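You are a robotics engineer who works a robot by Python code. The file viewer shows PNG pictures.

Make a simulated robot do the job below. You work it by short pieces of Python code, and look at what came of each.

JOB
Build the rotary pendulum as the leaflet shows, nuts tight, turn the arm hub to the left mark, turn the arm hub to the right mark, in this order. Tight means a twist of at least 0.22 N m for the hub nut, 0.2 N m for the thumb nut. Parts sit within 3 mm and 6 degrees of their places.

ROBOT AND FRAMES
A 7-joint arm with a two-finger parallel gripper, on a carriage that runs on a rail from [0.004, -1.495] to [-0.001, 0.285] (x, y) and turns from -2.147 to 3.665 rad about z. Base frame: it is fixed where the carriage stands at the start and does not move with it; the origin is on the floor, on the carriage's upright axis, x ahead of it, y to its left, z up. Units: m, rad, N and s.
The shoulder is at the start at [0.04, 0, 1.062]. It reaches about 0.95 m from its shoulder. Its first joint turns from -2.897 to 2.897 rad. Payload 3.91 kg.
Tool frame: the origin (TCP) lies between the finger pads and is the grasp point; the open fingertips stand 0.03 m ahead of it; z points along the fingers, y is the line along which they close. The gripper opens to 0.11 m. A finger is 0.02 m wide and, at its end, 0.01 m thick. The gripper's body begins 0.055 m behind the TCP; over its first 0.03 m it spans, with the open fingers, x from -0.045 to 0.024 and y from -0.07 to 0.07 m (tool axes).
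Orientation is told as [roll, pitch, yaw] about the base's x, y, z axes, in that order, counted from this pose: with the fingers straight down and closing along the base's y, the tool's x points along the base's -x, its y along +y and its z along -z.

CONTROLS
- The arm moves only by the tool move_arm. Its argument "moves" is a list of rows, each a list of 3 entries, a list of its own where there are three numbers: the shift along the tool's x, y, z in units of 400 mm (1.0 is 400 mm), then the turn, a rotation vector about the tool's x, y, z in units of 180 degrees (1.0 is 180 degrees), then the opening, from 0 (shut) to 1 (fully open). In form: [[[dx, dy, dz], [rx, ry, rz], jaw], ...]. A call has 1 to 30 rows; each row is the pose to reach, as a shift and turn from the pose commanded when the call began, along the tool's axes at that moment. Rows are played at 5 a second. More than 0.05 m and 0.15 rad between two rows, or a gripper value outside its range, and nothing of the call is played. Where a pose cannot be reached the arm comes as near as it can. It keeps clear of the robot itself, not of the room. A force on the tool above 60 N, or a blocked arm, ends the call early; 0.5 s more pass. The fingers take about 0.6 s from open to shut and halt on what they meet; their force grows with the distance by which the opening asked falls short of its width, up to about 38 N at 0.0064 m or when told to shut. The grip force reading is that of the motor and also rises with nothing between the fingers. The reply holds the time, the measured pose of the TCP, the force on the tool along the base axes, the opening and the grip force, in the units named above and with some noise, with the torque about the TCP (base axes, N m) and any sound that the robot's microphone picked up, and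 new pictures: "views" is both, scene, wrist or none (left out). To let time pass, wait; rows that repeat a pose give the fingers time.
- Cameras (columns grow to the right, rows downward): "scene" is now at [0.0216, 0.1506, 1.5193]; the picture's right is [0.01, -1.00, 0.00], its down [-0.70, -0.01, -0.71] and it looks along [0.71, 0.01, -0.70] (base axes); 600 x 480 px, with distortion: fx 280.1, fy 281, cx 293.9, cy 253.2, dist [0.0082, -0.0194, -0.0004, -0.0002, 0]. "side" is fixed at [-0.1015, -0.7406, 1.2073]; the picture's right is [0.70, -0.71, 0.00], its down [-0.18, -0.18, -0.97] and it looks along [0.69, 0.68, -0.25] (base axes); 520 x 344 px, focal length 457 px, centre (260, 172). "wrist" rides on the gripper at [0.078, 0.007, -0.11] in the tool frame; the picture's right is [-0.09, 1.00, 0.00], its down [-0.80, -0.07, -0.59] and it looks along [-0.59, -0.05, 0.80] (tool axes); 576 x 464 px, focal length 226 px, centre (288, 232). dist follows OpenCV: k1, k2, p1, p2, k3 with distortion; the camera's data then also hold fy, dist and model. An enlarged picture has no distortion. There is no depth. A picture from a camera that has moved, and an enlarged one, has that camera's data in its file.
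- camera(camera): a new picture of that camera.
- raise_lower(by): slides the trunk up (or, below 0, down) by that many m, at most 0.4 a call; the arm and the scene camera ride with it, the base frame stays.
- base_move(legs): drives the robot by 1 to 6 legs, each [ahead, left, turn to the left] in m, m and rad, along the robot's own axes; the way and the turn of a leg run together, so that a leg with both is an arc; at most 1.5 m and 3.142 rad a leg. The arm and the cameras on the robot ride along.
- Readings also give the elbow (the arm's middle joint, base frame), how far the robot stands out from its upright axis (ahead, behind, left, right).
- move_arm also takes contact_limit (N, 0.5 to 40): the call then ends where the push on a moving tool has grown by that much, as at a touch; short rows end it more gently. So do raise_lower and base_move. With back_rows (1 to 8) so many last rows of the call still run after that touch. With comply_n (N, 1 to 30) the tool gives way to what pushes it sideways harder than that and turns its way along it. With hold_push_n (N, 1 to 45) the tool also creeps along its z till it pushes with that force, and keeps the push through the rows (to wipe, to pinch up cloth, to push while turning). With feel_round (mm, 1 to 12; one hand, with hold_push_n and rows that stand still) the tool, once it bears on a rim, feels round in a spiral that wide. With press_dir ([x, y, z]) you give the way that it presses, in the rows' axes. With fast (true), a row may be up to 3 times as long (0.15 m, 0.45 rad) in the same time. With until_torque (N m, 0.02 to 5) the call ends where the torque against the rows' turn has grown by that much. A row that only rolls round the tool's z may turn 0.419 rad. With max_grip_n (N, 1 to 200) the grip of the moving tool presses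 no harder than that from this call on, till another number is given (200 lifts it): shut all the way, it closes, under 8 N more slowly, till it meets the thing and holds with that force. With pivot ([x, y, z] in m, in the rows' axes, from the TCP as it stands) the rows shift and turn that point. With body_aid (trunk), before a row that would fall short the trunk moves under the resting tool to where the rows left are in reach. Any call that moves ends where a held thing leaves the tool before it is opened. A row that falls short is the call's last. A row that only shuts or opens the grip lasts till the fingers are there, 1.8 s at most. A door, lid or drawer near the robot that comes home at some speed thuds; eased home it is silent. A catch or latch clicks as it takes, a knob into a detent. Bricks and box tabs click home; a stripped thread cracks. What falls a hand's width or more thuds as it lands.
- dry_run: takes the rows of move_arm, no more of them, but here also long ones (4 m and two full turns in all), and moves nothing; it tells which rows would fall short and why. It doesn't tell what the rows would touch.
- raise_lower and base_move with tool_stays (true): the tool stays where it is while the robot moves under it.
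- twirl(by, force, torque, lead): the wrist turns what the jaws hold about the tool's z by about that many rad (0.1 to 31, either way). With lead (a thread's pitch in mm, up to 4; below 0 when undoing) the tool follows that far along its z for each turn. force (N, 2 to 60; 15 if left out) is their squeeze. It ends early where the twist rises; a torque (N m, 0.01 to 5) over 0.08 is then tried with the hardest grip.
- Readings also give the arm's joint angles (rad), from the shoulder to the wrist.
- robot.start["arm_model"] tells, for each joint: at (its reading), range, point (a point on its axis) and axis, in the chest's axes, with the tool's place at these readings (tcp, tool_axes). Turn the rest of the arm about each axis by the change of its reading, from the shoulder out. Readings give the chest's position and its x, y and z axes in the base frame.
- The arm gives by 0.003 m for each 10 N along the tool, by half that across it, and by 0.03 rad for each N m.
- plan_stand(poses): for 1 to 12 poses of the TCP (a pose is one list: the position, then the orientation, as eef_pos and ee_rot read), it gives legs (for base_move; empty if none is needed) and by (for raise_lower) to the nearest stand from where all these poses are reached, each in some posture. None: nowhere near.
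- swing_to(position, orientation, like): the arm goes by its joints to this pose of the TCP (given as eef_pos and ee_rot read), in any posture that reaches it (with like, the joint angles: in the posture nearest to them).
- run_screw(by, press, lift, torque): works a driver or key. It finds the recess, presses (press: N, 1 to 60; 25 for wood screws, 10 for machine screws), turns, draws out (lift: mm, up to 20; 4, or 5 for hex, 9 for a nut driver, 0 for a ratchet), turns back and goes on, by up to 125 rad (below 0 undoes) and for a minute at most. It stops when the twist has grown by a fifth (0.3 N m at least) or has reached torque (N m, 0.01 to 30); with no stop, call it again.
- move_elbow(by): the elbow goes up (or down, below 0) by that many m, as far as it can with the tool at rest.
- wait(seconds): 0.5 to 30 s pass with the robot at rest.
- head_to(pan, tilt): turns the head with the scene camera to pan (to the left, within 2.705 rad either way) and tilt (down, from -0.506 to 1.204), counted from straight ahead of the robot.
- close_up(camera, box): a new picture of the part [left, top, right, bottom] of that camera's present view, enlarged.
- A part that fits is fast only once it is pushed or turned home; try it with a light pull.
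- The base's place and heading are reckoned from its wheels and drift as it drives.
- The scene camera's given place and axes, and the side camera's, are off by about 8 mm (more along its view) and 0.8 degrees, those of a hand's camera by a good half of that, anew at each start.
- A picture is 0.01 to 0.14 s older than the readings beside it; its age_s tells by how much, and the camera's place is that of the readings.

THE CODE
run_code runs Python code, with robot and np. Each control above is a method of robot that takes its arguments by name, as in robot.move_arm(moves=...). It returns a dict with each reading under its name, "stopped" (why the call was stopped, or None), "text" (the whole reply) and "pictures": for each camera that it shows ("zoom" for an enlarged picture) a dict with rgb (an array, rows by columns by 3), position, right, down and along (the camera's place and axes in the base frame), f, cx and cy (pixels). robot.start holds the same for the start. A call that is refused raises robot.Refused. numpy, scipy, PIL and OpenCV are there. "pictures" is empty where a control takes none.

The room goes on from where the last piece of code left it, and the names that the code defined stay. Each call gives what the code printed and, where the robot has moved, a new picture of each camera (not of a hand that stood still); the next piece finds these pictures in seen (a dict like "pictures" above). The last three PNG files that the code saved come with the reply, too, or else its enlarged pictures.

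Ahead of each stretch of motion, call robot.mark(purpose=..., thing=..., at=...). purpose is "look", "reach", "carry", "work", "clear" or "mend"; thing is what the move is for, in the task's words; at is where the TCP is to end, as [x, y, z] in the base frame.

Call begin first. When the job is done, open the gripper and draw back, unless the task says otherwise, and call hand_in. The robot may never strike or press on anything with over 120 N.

Request:
begin()

```text
The code runs in /workdir/runs/start0.
time: 0.0
eef_pos: [0.3382, -0.3033, 1.2342]
ee_rot: [-0.001, 0.0, 0.0]
wrist_force: [1.1, -0.4, 1.0]
wrist_torque: [0.01, -0.03, -0.04]
width: 0.11
grasp_force: 0.0
joint angles: [0.674, 0.068, -0.129, 1.606, 0.009, 1.468, -0.803]
elbow: [0.0863, -0.0454, 1.4393]
trunk travel left (down, up): [-0.507, 0.083]
robot x, y, heading: [-0.0009, -0.0042, 0.0]
stands out: [0.393, 0.209, 0.495, 1.705]
chest position: [-0.0, 0.0006, 1.0619]
chest axes: [[1.0, 0.0, 0.0], [0.0, 1.0, 0.0], [0.0, 0.0, 1.0]]
head pan, tilt: [0.007, 0.78]
at 0 s; pictures: scene, wrist, side
```

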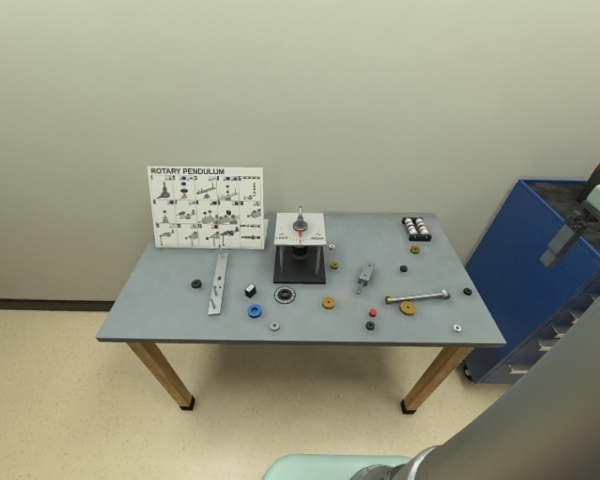

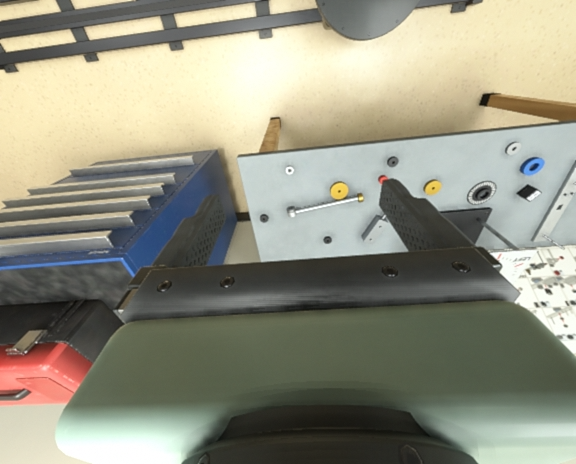

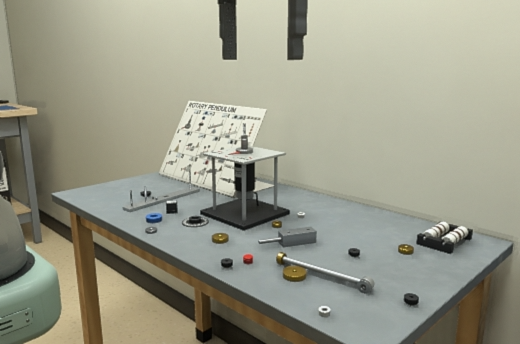

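```python
import numpy as np, cv2
from PIL import Image
print(robot.start.keys())
print(robot.start["arm_model"])
def save(img,name):
    Image.fromarray(img).save(name)
r=robot.close_up(camera="scene",box=[140,160,275,260])
z=r["pictures"]["zoom"]; print(z["rgb"].shape, {k:v for k,v in z.items() if k!='rgb'})
save(z["rgb"],"leaf.png")
r=robot.close_up(camera="scene",box=[180,190,340,340]); save(r["pictures"]["zoom"]["rgb"],"a.png")
r=robot.close_up(camera="scene",box=[320,200,490,345]); save(r["pictures"]["zoom"]["rgb"],"b.png")
```

```text
dict_keys(['stopped', 'text', 'time', 'eef_pos', 'ee_rot', 'wrist_force', 'wrist_torque', 'width', 'grasp_force', 'joint angles', 'elbow', 'trunk travel left (down, up)', 'robot x, y, heading', 'stands out', 'chest position', 'chest axes', 'head pan, tilt', 'pictures', 'arm_model'])
{'at': [0.67352, 0.06859, -0.12828, 1.60605, 0.0089, 1.46747, -0.8025], 'range': [[-2.86234, 2.86234], [-1.46608, 2.05949], [-2.56563, 2.56563], [0.03491, 2.56563], [-2.86234, 2.86234], [-2.00713, 2.00713], [-3.00197, 3.00197]], 'point': [[0.04, 0.0, -0.16], [0.04, 0.0, 0.0], [0.0461, -0.0049, 0.1137], [0.0866, -0.0434, 0.3765], [0.1692, -0.1283, 0.4023], [0.3384, -0.3034, 0.377], [0.3384, -0.3034, 0.307]], 'axis': [[0.0, 0.0, -1.0], [0.6238, 0.7816, 0.0], [0.0536, -0.0428, 0.9976], [0.7184, 0.6956, -0.0088], [0.6912, -0.7152, -0.1031], [0.7191, 0.6949, 0.0], [0.0001, 0.0, -1.0]], 'slides': [False, False, False, False, False, False, False], 'tcp': [0.3384, -0.3034, 0.172], 'tool_axes': [[-1.0, 0.0, -0.0001], [0.0, 1.0, 0.0], [0.0001, 0.0, -1.0]]}
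(479, 600, 3) {'position': array([0.0216, 0.1506, 1.5193]), 'right': array([ 0.0072, -1.    ,  0.    ]), 'down': array([-0.7032, -0.0051, -0.711 ]), 'along': array([ 0.711 ,  0.0051, -0.7032]), 'f': 1245.6, 'cx': 683.7, 'cy': 430.3, 'age_s': 0.035}
at 0 s; pictures: leaf.png, a.png, b.png
```

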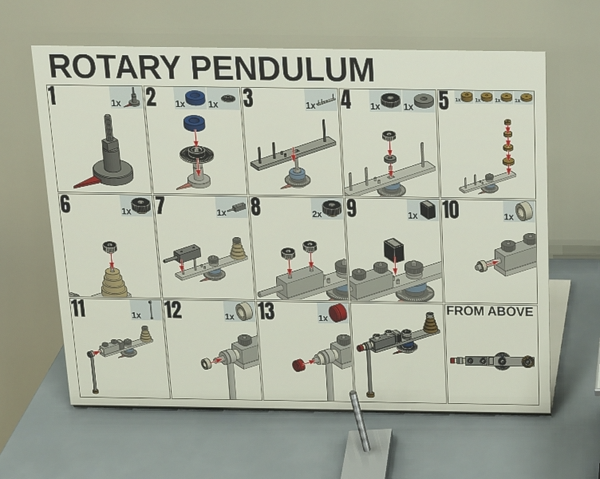

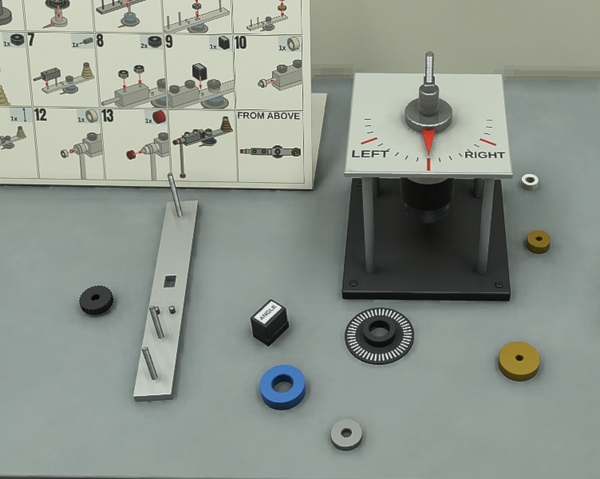

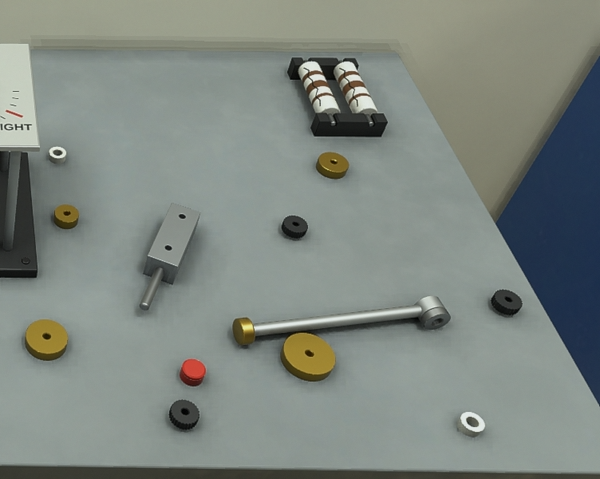

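```python
def zoom(cam,box,name=None,scale=None):
    r=robot.close_up(camera=cam,box=list(box)); z=r["pictures"]["zoom"]
    if name:
        im=Image.fromarray(z["rgb"])
        if scale: im=im.resize((int(im.width*scale),int(im.height*scale)),Image.LANCZOS)
        im.save(name)
    return z
zoom("scene",[148,175,218,231],"l1.png",2)
zoom("scene",[200,175,270,231],"l2.png",2)
zoom("scene",[150,200,220,256],"l3.png",2)
```

```text
at 0 s; pictures: l1.png, l2.png, l3.png
```

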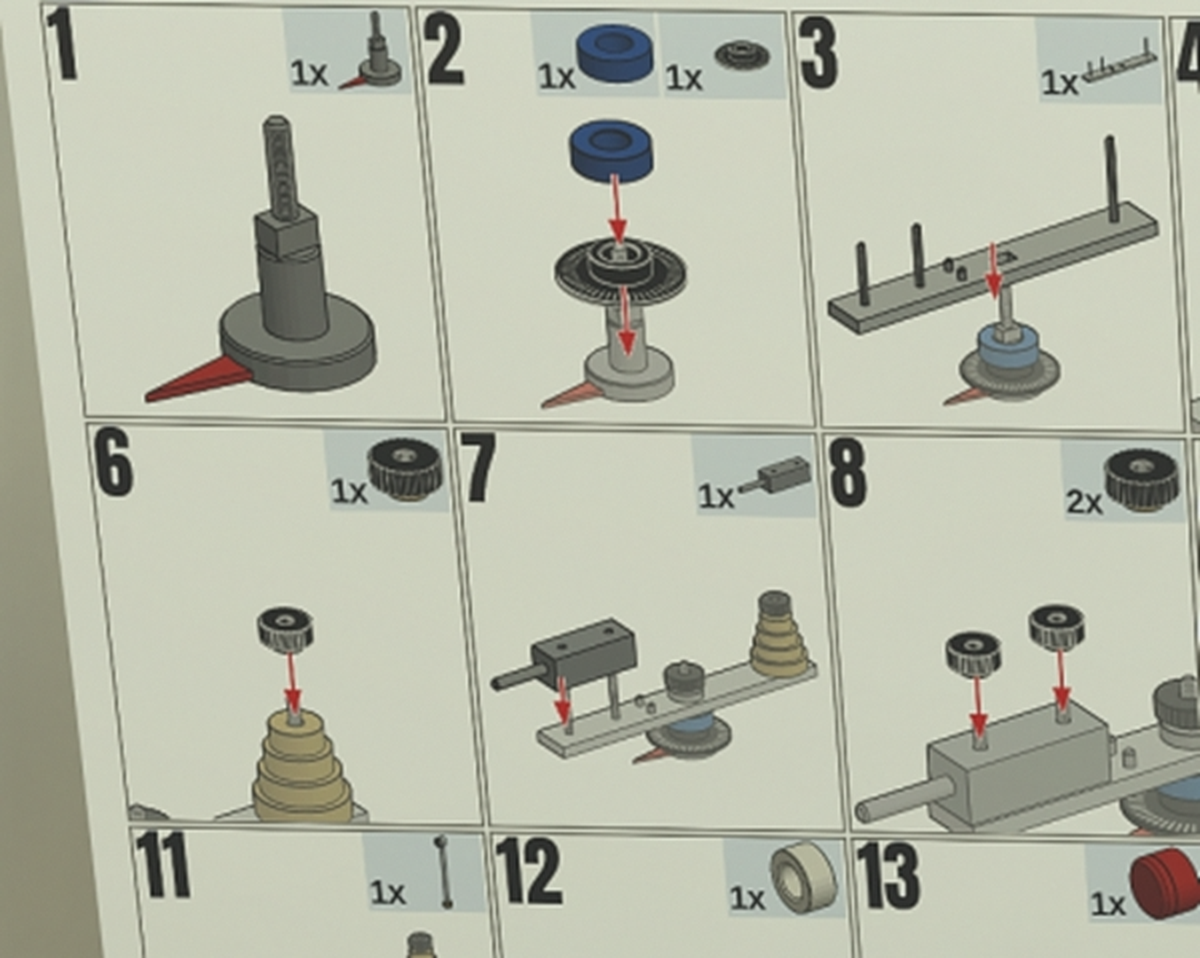

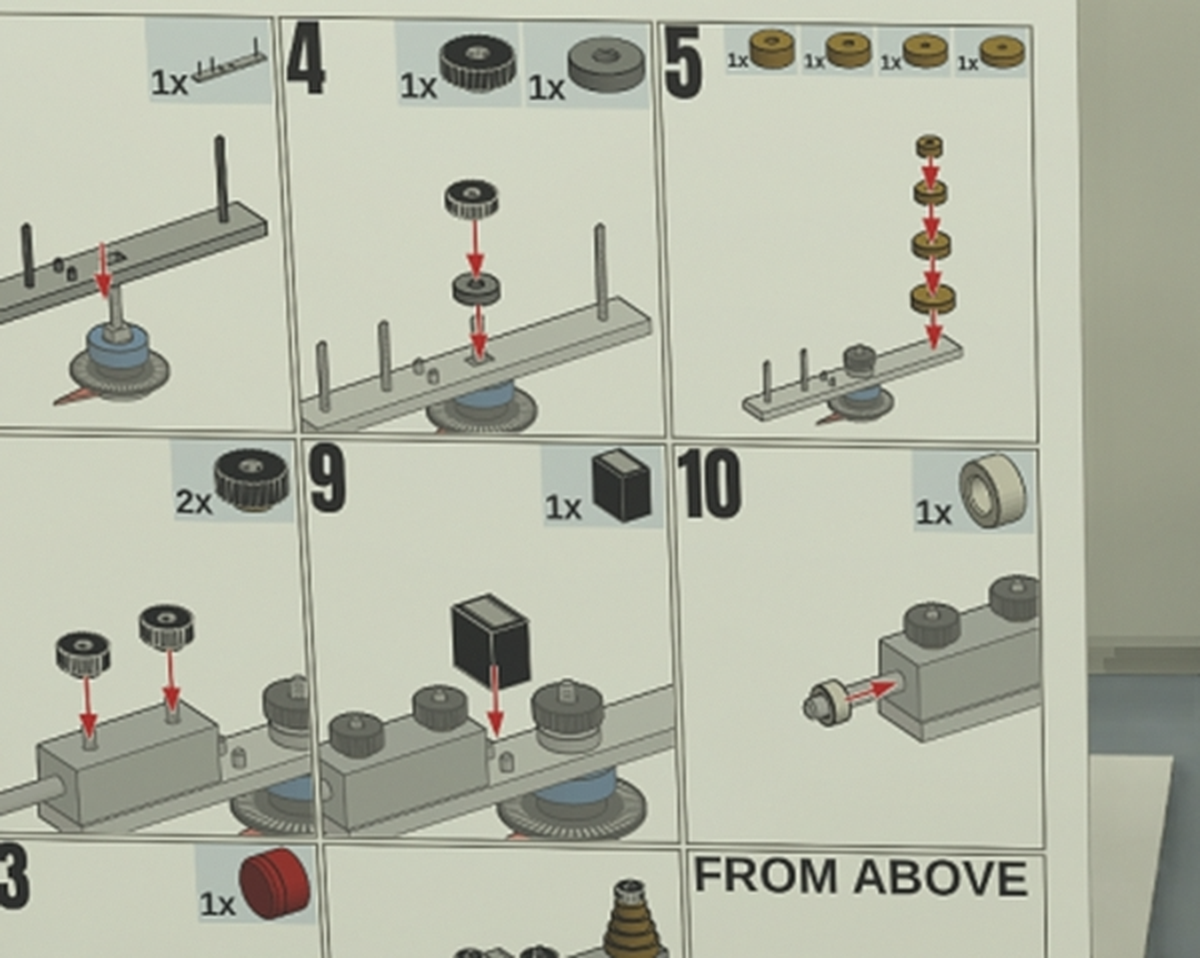

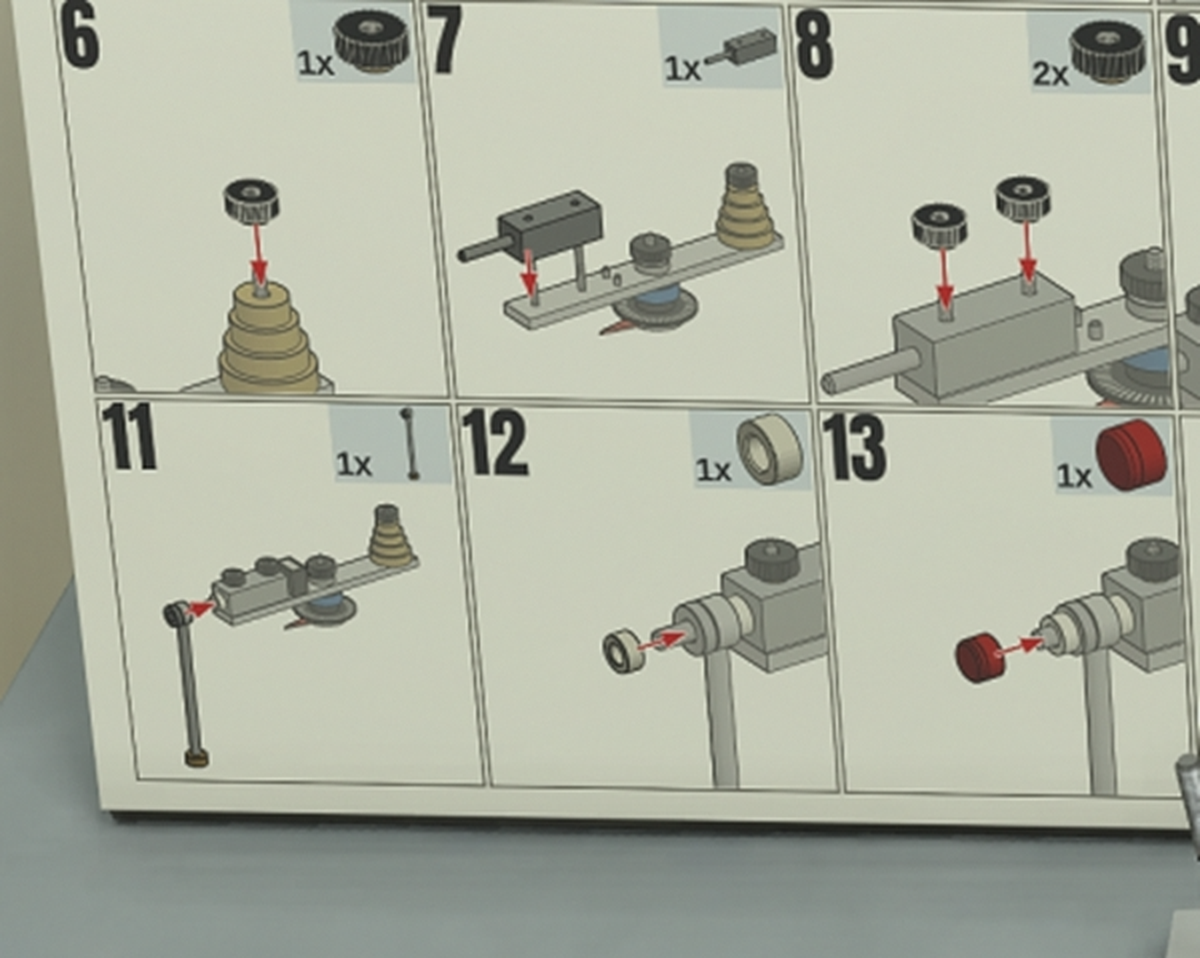

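```python
zoom("scene",[200,200,270,256],"l4.png",2)
zoom("side",[155,95,275,200],"s1.png",2)
zoom("side",[115,115,325,255],"s2.png",2)
```

```text
at 0 s; pictures: l4.png, s1.png, s2.png
```

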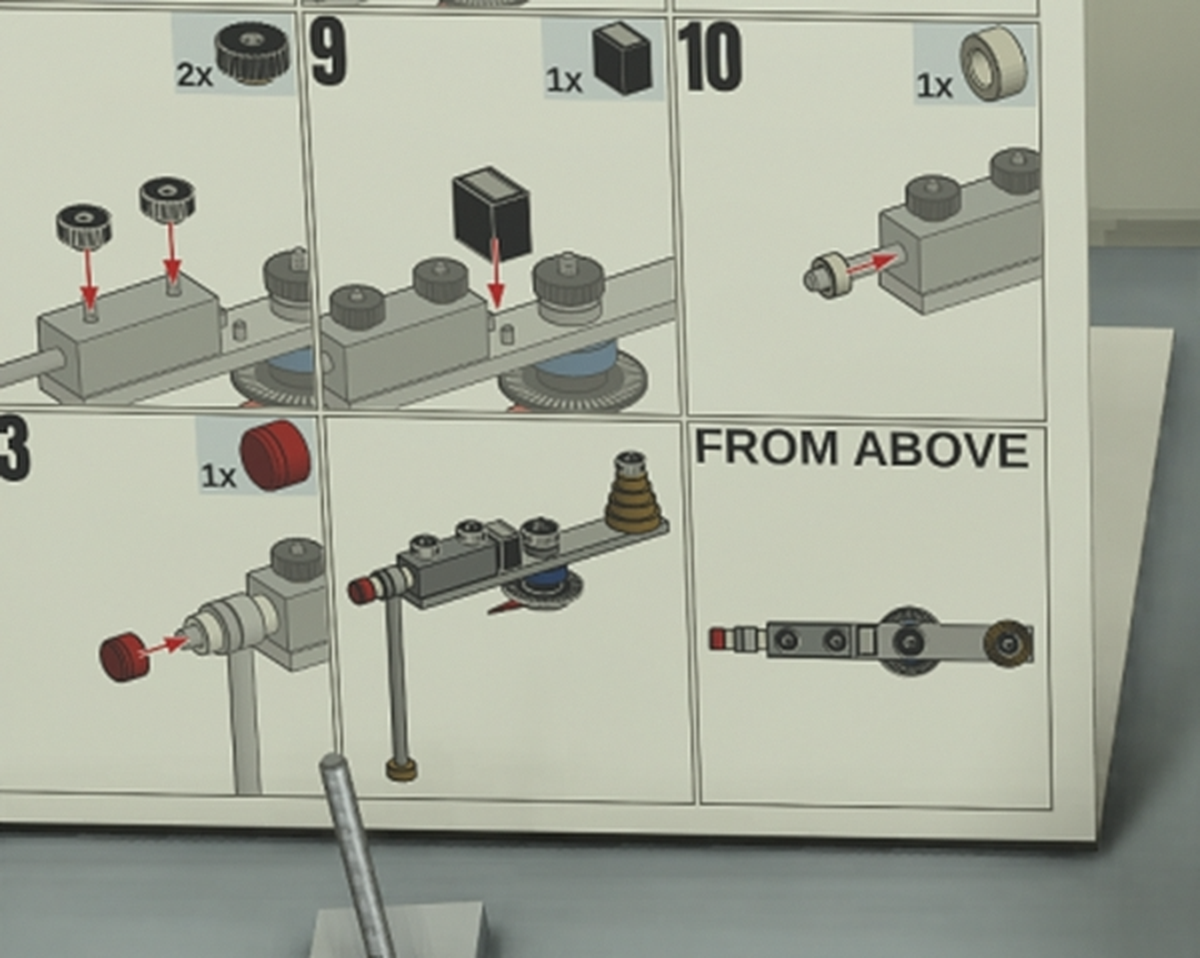

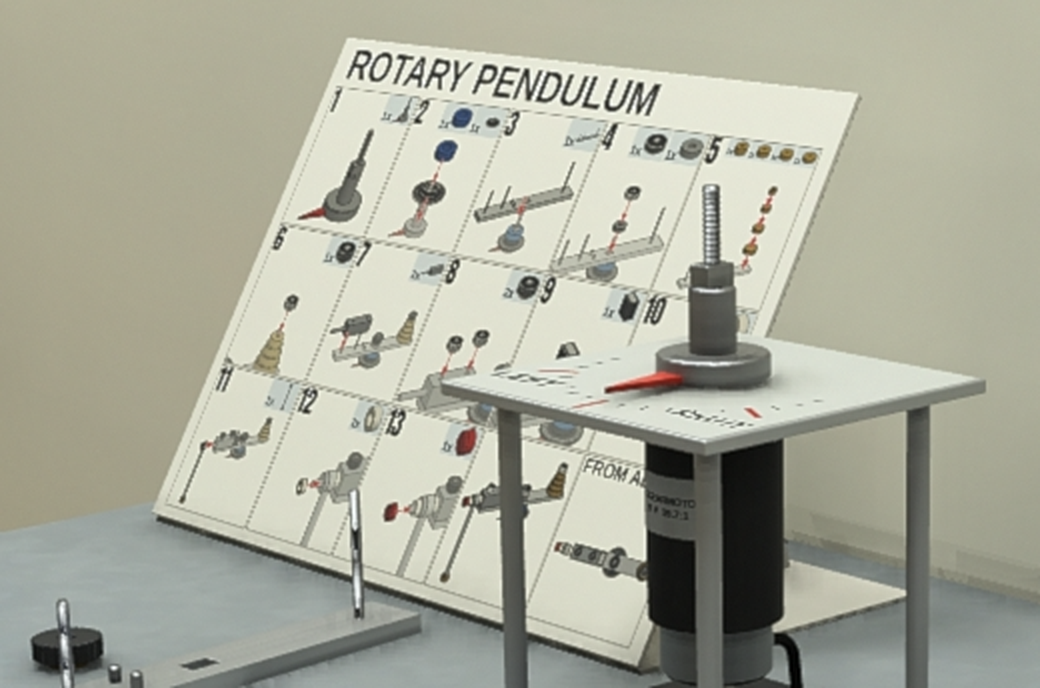

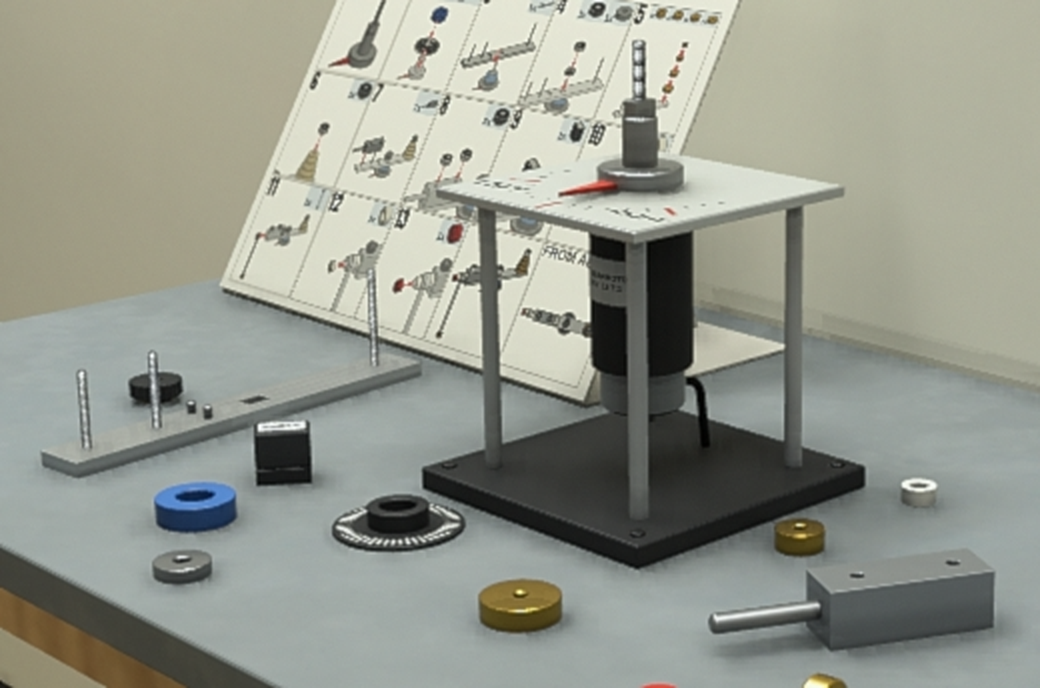

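```python
zoom("side",[205,195,425,335],"s3.png",2)
zoom("side",[380,200,490,275],"s4.png",2)
zoom("scene",[350,275,470,340],"s5.png",2)
```

```text
at 0 s; pictures: s3.png, s4.png, s5.png
```

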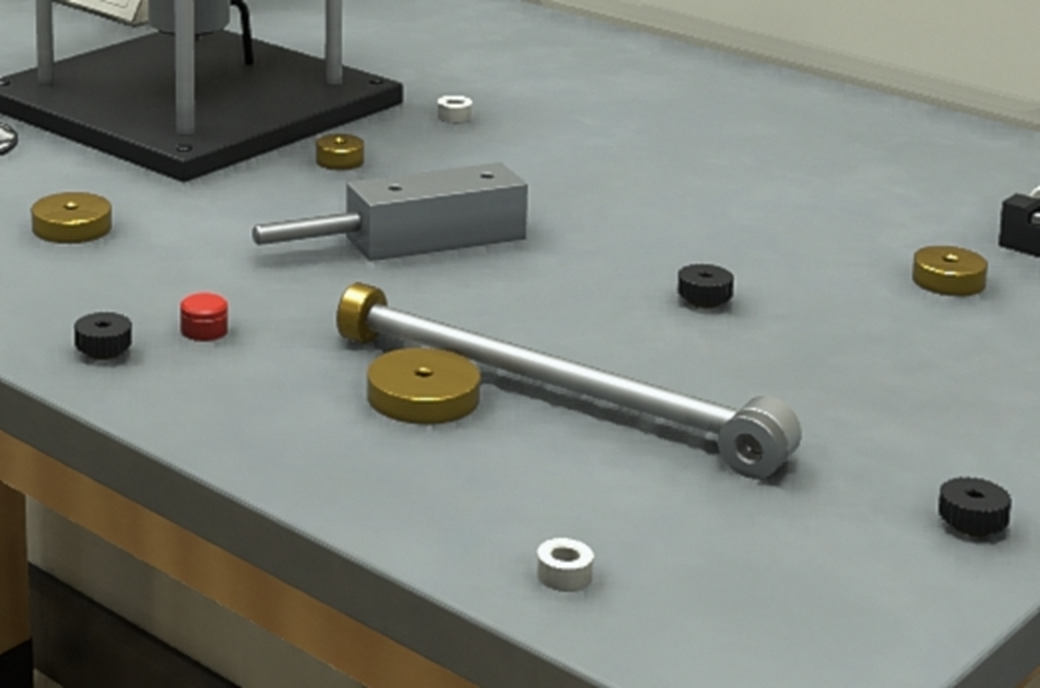

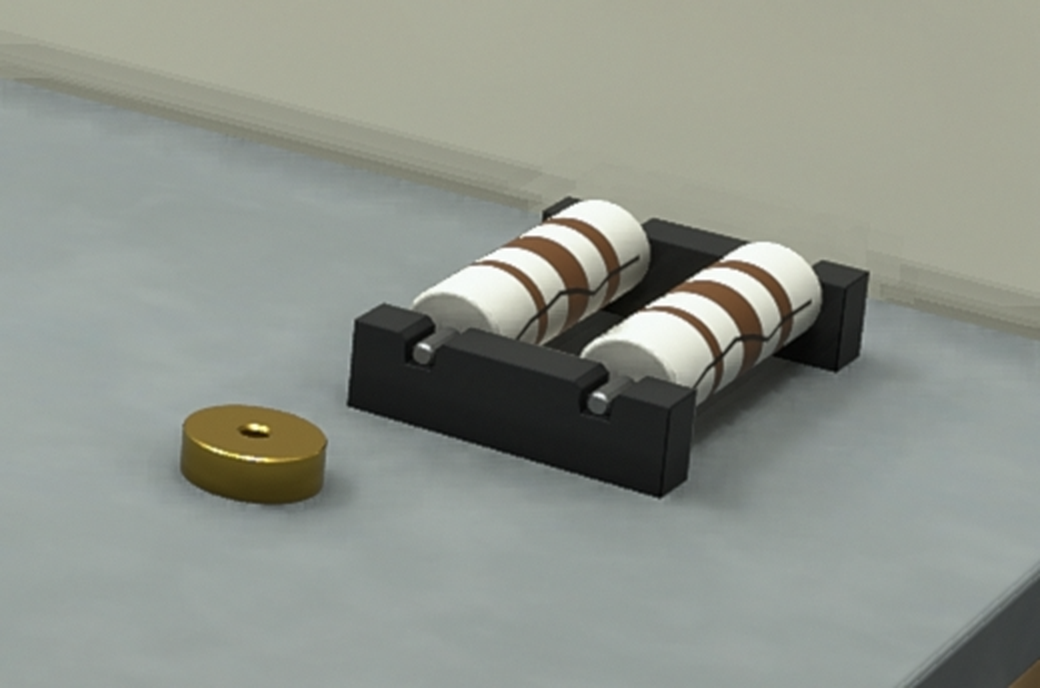

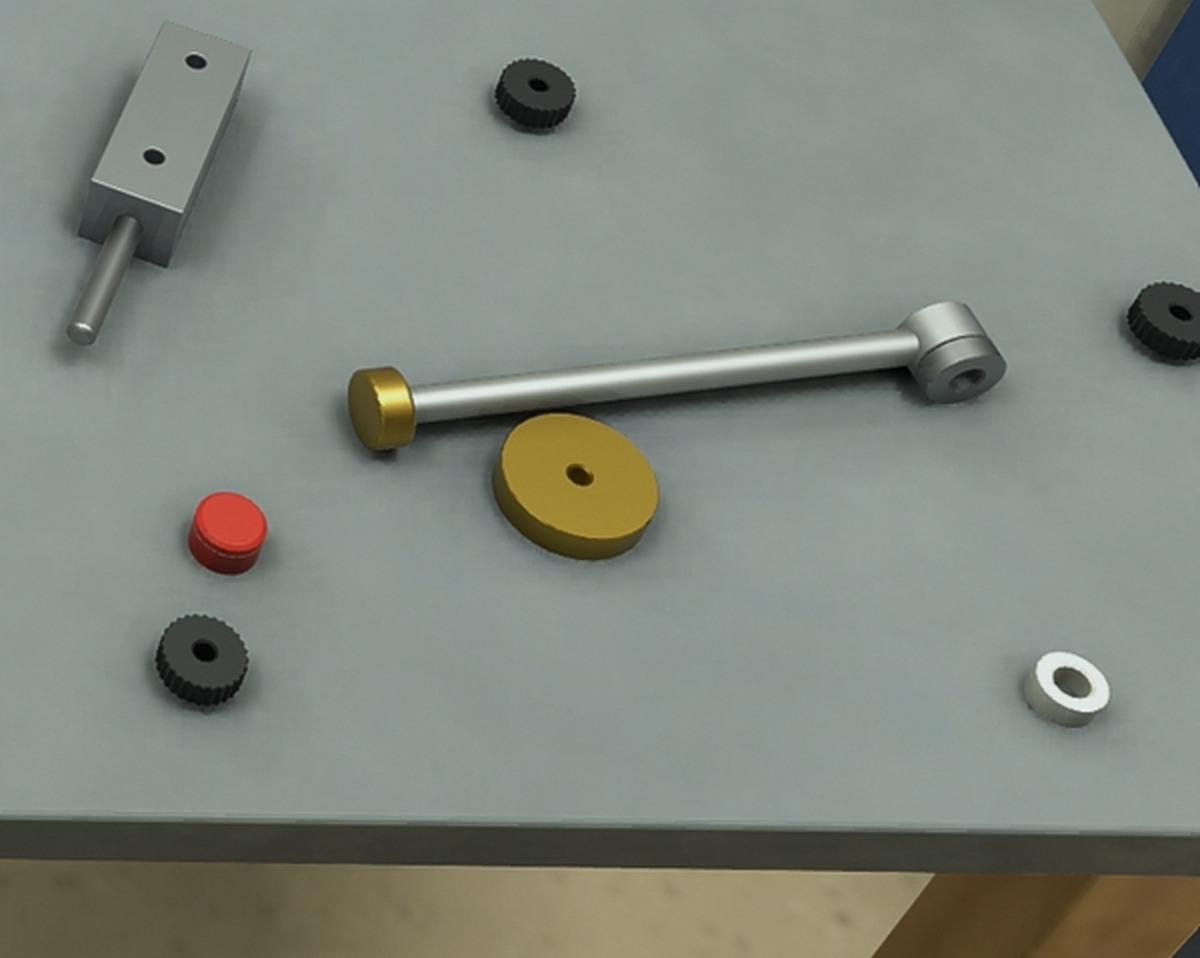

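```python
import pickle, time
from scipy.spatial.transform import Rotation as Rot
from scipy.optimize import least_squares
np.set_printoptions(precision=4,suppress=True,linewidth=160)
S=robot.start
for k,v in S["pictures"].items(): print(k,{a:b for a,b in v.items() if a!='rgb'})
def camR(c):
    R=np.array([c["right"],c["down"],c["along"]],float).T
    U,_,Vt=np.linalg.svd(R); return U@Vt
def mosaic(cam,x0,y0,nx,ny,n=1):
    # tiles at six times, put on one undistorted canvas
    W,H={"scene":(600,480),"side":(520,344),"wrist":(576,464)}[cam]
    tw,th=W/6,H/6
    tiles=[]
    for j in range(ny):
        for i in range(nx):
            b=[x0+i*tw*0.9,y0+j*th*0.9]; b=[b[0],b[1],b[0]+tw,b[1]+th]
            zs=[zoom(cam,b) for _ in range(n)]
            z=dict(zs[0]); z["rgb"]=np.mean([q["rgb"] for q in zs],0).astype(np.uint8); tiles.append(z)
    return tiles
t0=time.time()
T=mosaic("scene",180,190,3,2)
for z in T: print(z["rgb"].shape,z["f"],z["cx"],z["cy"],z["along"])
print(time.time()-t0)
T2=mosaic("side",115,115,2,1)
for z in T2: print(z["rgb"].shape,z["f"],z["cx"],z["cy"],z["along"],z["position"])
z=zoom("wrist",[420,130,516,207]);print({a:b for a,b in z.items() if a!='rgb'},z["rgb"].shape)
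```

```text
scene {'position': array([0.0216, 0.1506, 1.5193]), 'right': array([ 0.0072, -1.    ,  0.    ]), 'down': array([-0.7032, -0.0051, -0.711 ]), 'along': array([ 0.711 ,  0.0051, -0.7032]), 'f': 280.1, 'cx': 293.9, 'cy': 253.2, 'fy': 281.0, 'dist': array([ 0.0082, -0.0194, -0.0004, -0.0002,  0.    ]), 'model': 'radial', 'age_s': 0.035}
wrist {'position': array([ 0.2604, -0.2969,  1.3431]), 'right': array([0.0883, 0.9961, 0.0006]), 'down': array([ 0.801 , -0.0713,  0.5943]), 'along': array([ 0.592 , -0.052 , -0.8043]), 'f': 225.8, 'cx': 288.0, 'cy': 232.0, 'age_s': 0.03}
side {'position': array([-0.1015, -0.7406,  1.2073]), 'right': array([ 0.7045, -0.7097,  0.    ]), 'down': array([-0.1783, -0.177 , -0.9679]), 'along': array([ 0.687 ,  0.6819, -0.2512]), 'f': 457.0, 'cx': 260.0, 'cy': 172.0, 'age_s': 0.044}
(479, 600, 3) 1681.6 683.0 377.9 [ 0.711   0.0051 -0.7032]
(479, 600, 3) 1681.0 143.3 377.9 [ 0.711   0.0051 -0.7032]
(479, 600, 3) 1679.4 -396.2 377.8 [ 0.711   0.0051 -0.7032]
(479, 600, 3) 1682.6 683.2 -52.8 [ 0.711   0.0051 -0.7032]
(479, 600, 3) 1681.0 143.3 -52.6 [ 0.711   0.0051 -0.7032]
(479, 600, 3) 1677.8 -395.8 -52.6 [ 0.711   0.0051 -0.7032]
3.1811091899871826
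(344, 520, 3) 2741.2 869.7 342.0 [ 0.687   0.6819 -0.2512] [-0.1015 -0.7406  1.2073]
(344, 520, 3) 2741.2 401.8 342.0 [ 0.687   0.6819 -0.2512] [-0.1015 -0.7406  1.2073]
{'position': array([ 0.2604, -0.2969,  1.3431]), 'right': array([0.0883, 0.9961, 0.0006]), 'down': array([ 0.801 , -0.0713,  0.5943]), 'along': array([ 0.592 , -0.052 , -0.8043]), 'f': 1355.0, 'cx': -792.0, 'cy': 613.0, 'age_s': 0.03} (464, 576, 3)
at 0 s; pictures: 020_zoom.png, 021_zoom.png, 022_zoom.png
```

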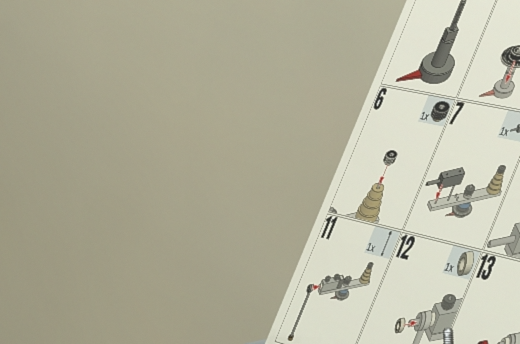

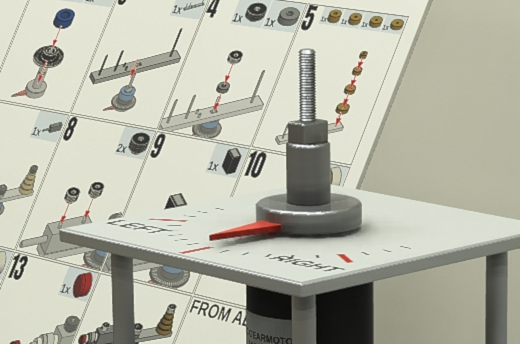

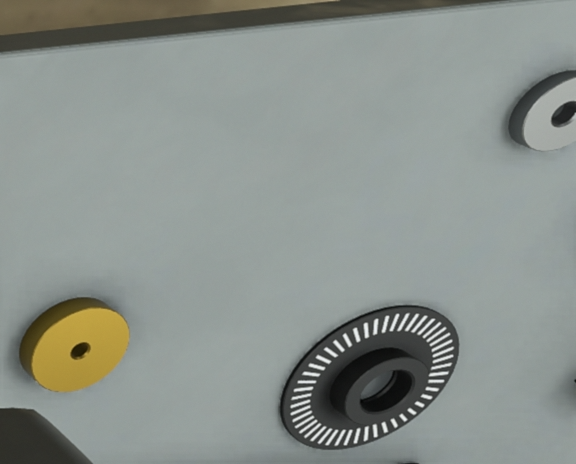

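```python
SZ={"scene":(600,480),"side":(520,344),"wrist":(576,464)}
def big(cam,box,n=1):
    W,H=SZ[cam]; tw,th=W/6,H/6
    x0,y0,x1,y1=box
    nx=max(1,int(np.ceil((x1-x0-tw)/(tw*0.92)))+1); ny=max(1,int(np.ceil((y1-y0-th)/(th*0.92)))+1)
    xs=np.linspace(x0,max(x0,x1-tw),nx); ys=np.linspace(y0,max(y0,y1-th),ny)
    tiles=[]
    for y in ys:
        for x in xs:
            x=min(x,W-tw); y=min(y,H-th)
            for _ in range(n): tiles.append(zoom(cam,[float(x),float(y),float(x+tw),float(y+th)]))
    f=tiles[0]["f"]
    lo=np.min([[-z["cx"]/z["f"],-z["cy"]/z["f"]] for z in tiles],0)
    hi=np.max([[(z["rgb"].shape[1]-z["cx"])/z["f"],(z["rgb"].shape[0]-z["cy"])/z["f"]] for z in tiles],0)
    cx,cy=-lo*f; w,h=np.ceil((hi-lo)*f).astype(int)
    acc=np.zeros((h,w,3),np.float32); cnt=np.zeros((h,w,1),np.float32)
    for z in tiles:
        s=f/z["f"]
        M=np.array([[s,0,cx-s*z["cx"]],[0,s,cy-s*z["cy"]]])
        m=cv2.warpAffine(np.ones(z["rgb"].shape[:2],np.float32),M,(w,h))[...,None]
        acc+=cv2.warpAffine(z["rgb"].astype(np.float32),M,(w,h)); cnt+=m
    c={k:v for k,v in tiles[0].items() if k!='rgb'}
    for k in ["position","right","down","along"]: c[k]=np.mean([z[k] for z in tiles],0)
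    c.update(rgb=np.clip(acc/np.maximum(cnt,1e-3),0,255).astype(np.uint8),f=f,cx=cx,cy=cy,cam=cam)
    return c
B={}
B["scene"]=big("scene",[90,155,510,350])
B["side"]=big("side",[45,90,520,344])
B["w0"]=big("wrist",[235,120,576,300])
for k,v in B.items(): print(k,v["rgb"].shape,v["f"],v["cx"],v["cy"]); save(v["rgb"],f"big_{k}.png")
```

```text
scene (1168, 2514, 3) 1670.0 1218.9 586.8788315903354
side (1524, 2850, 3) 2741.2 1289.7351004016064 492.0
w0 (1081, 2047, 3) 1355.0 318.2818732456788 672.1
at 0 s; pictures: none, as the robot has not moved
```

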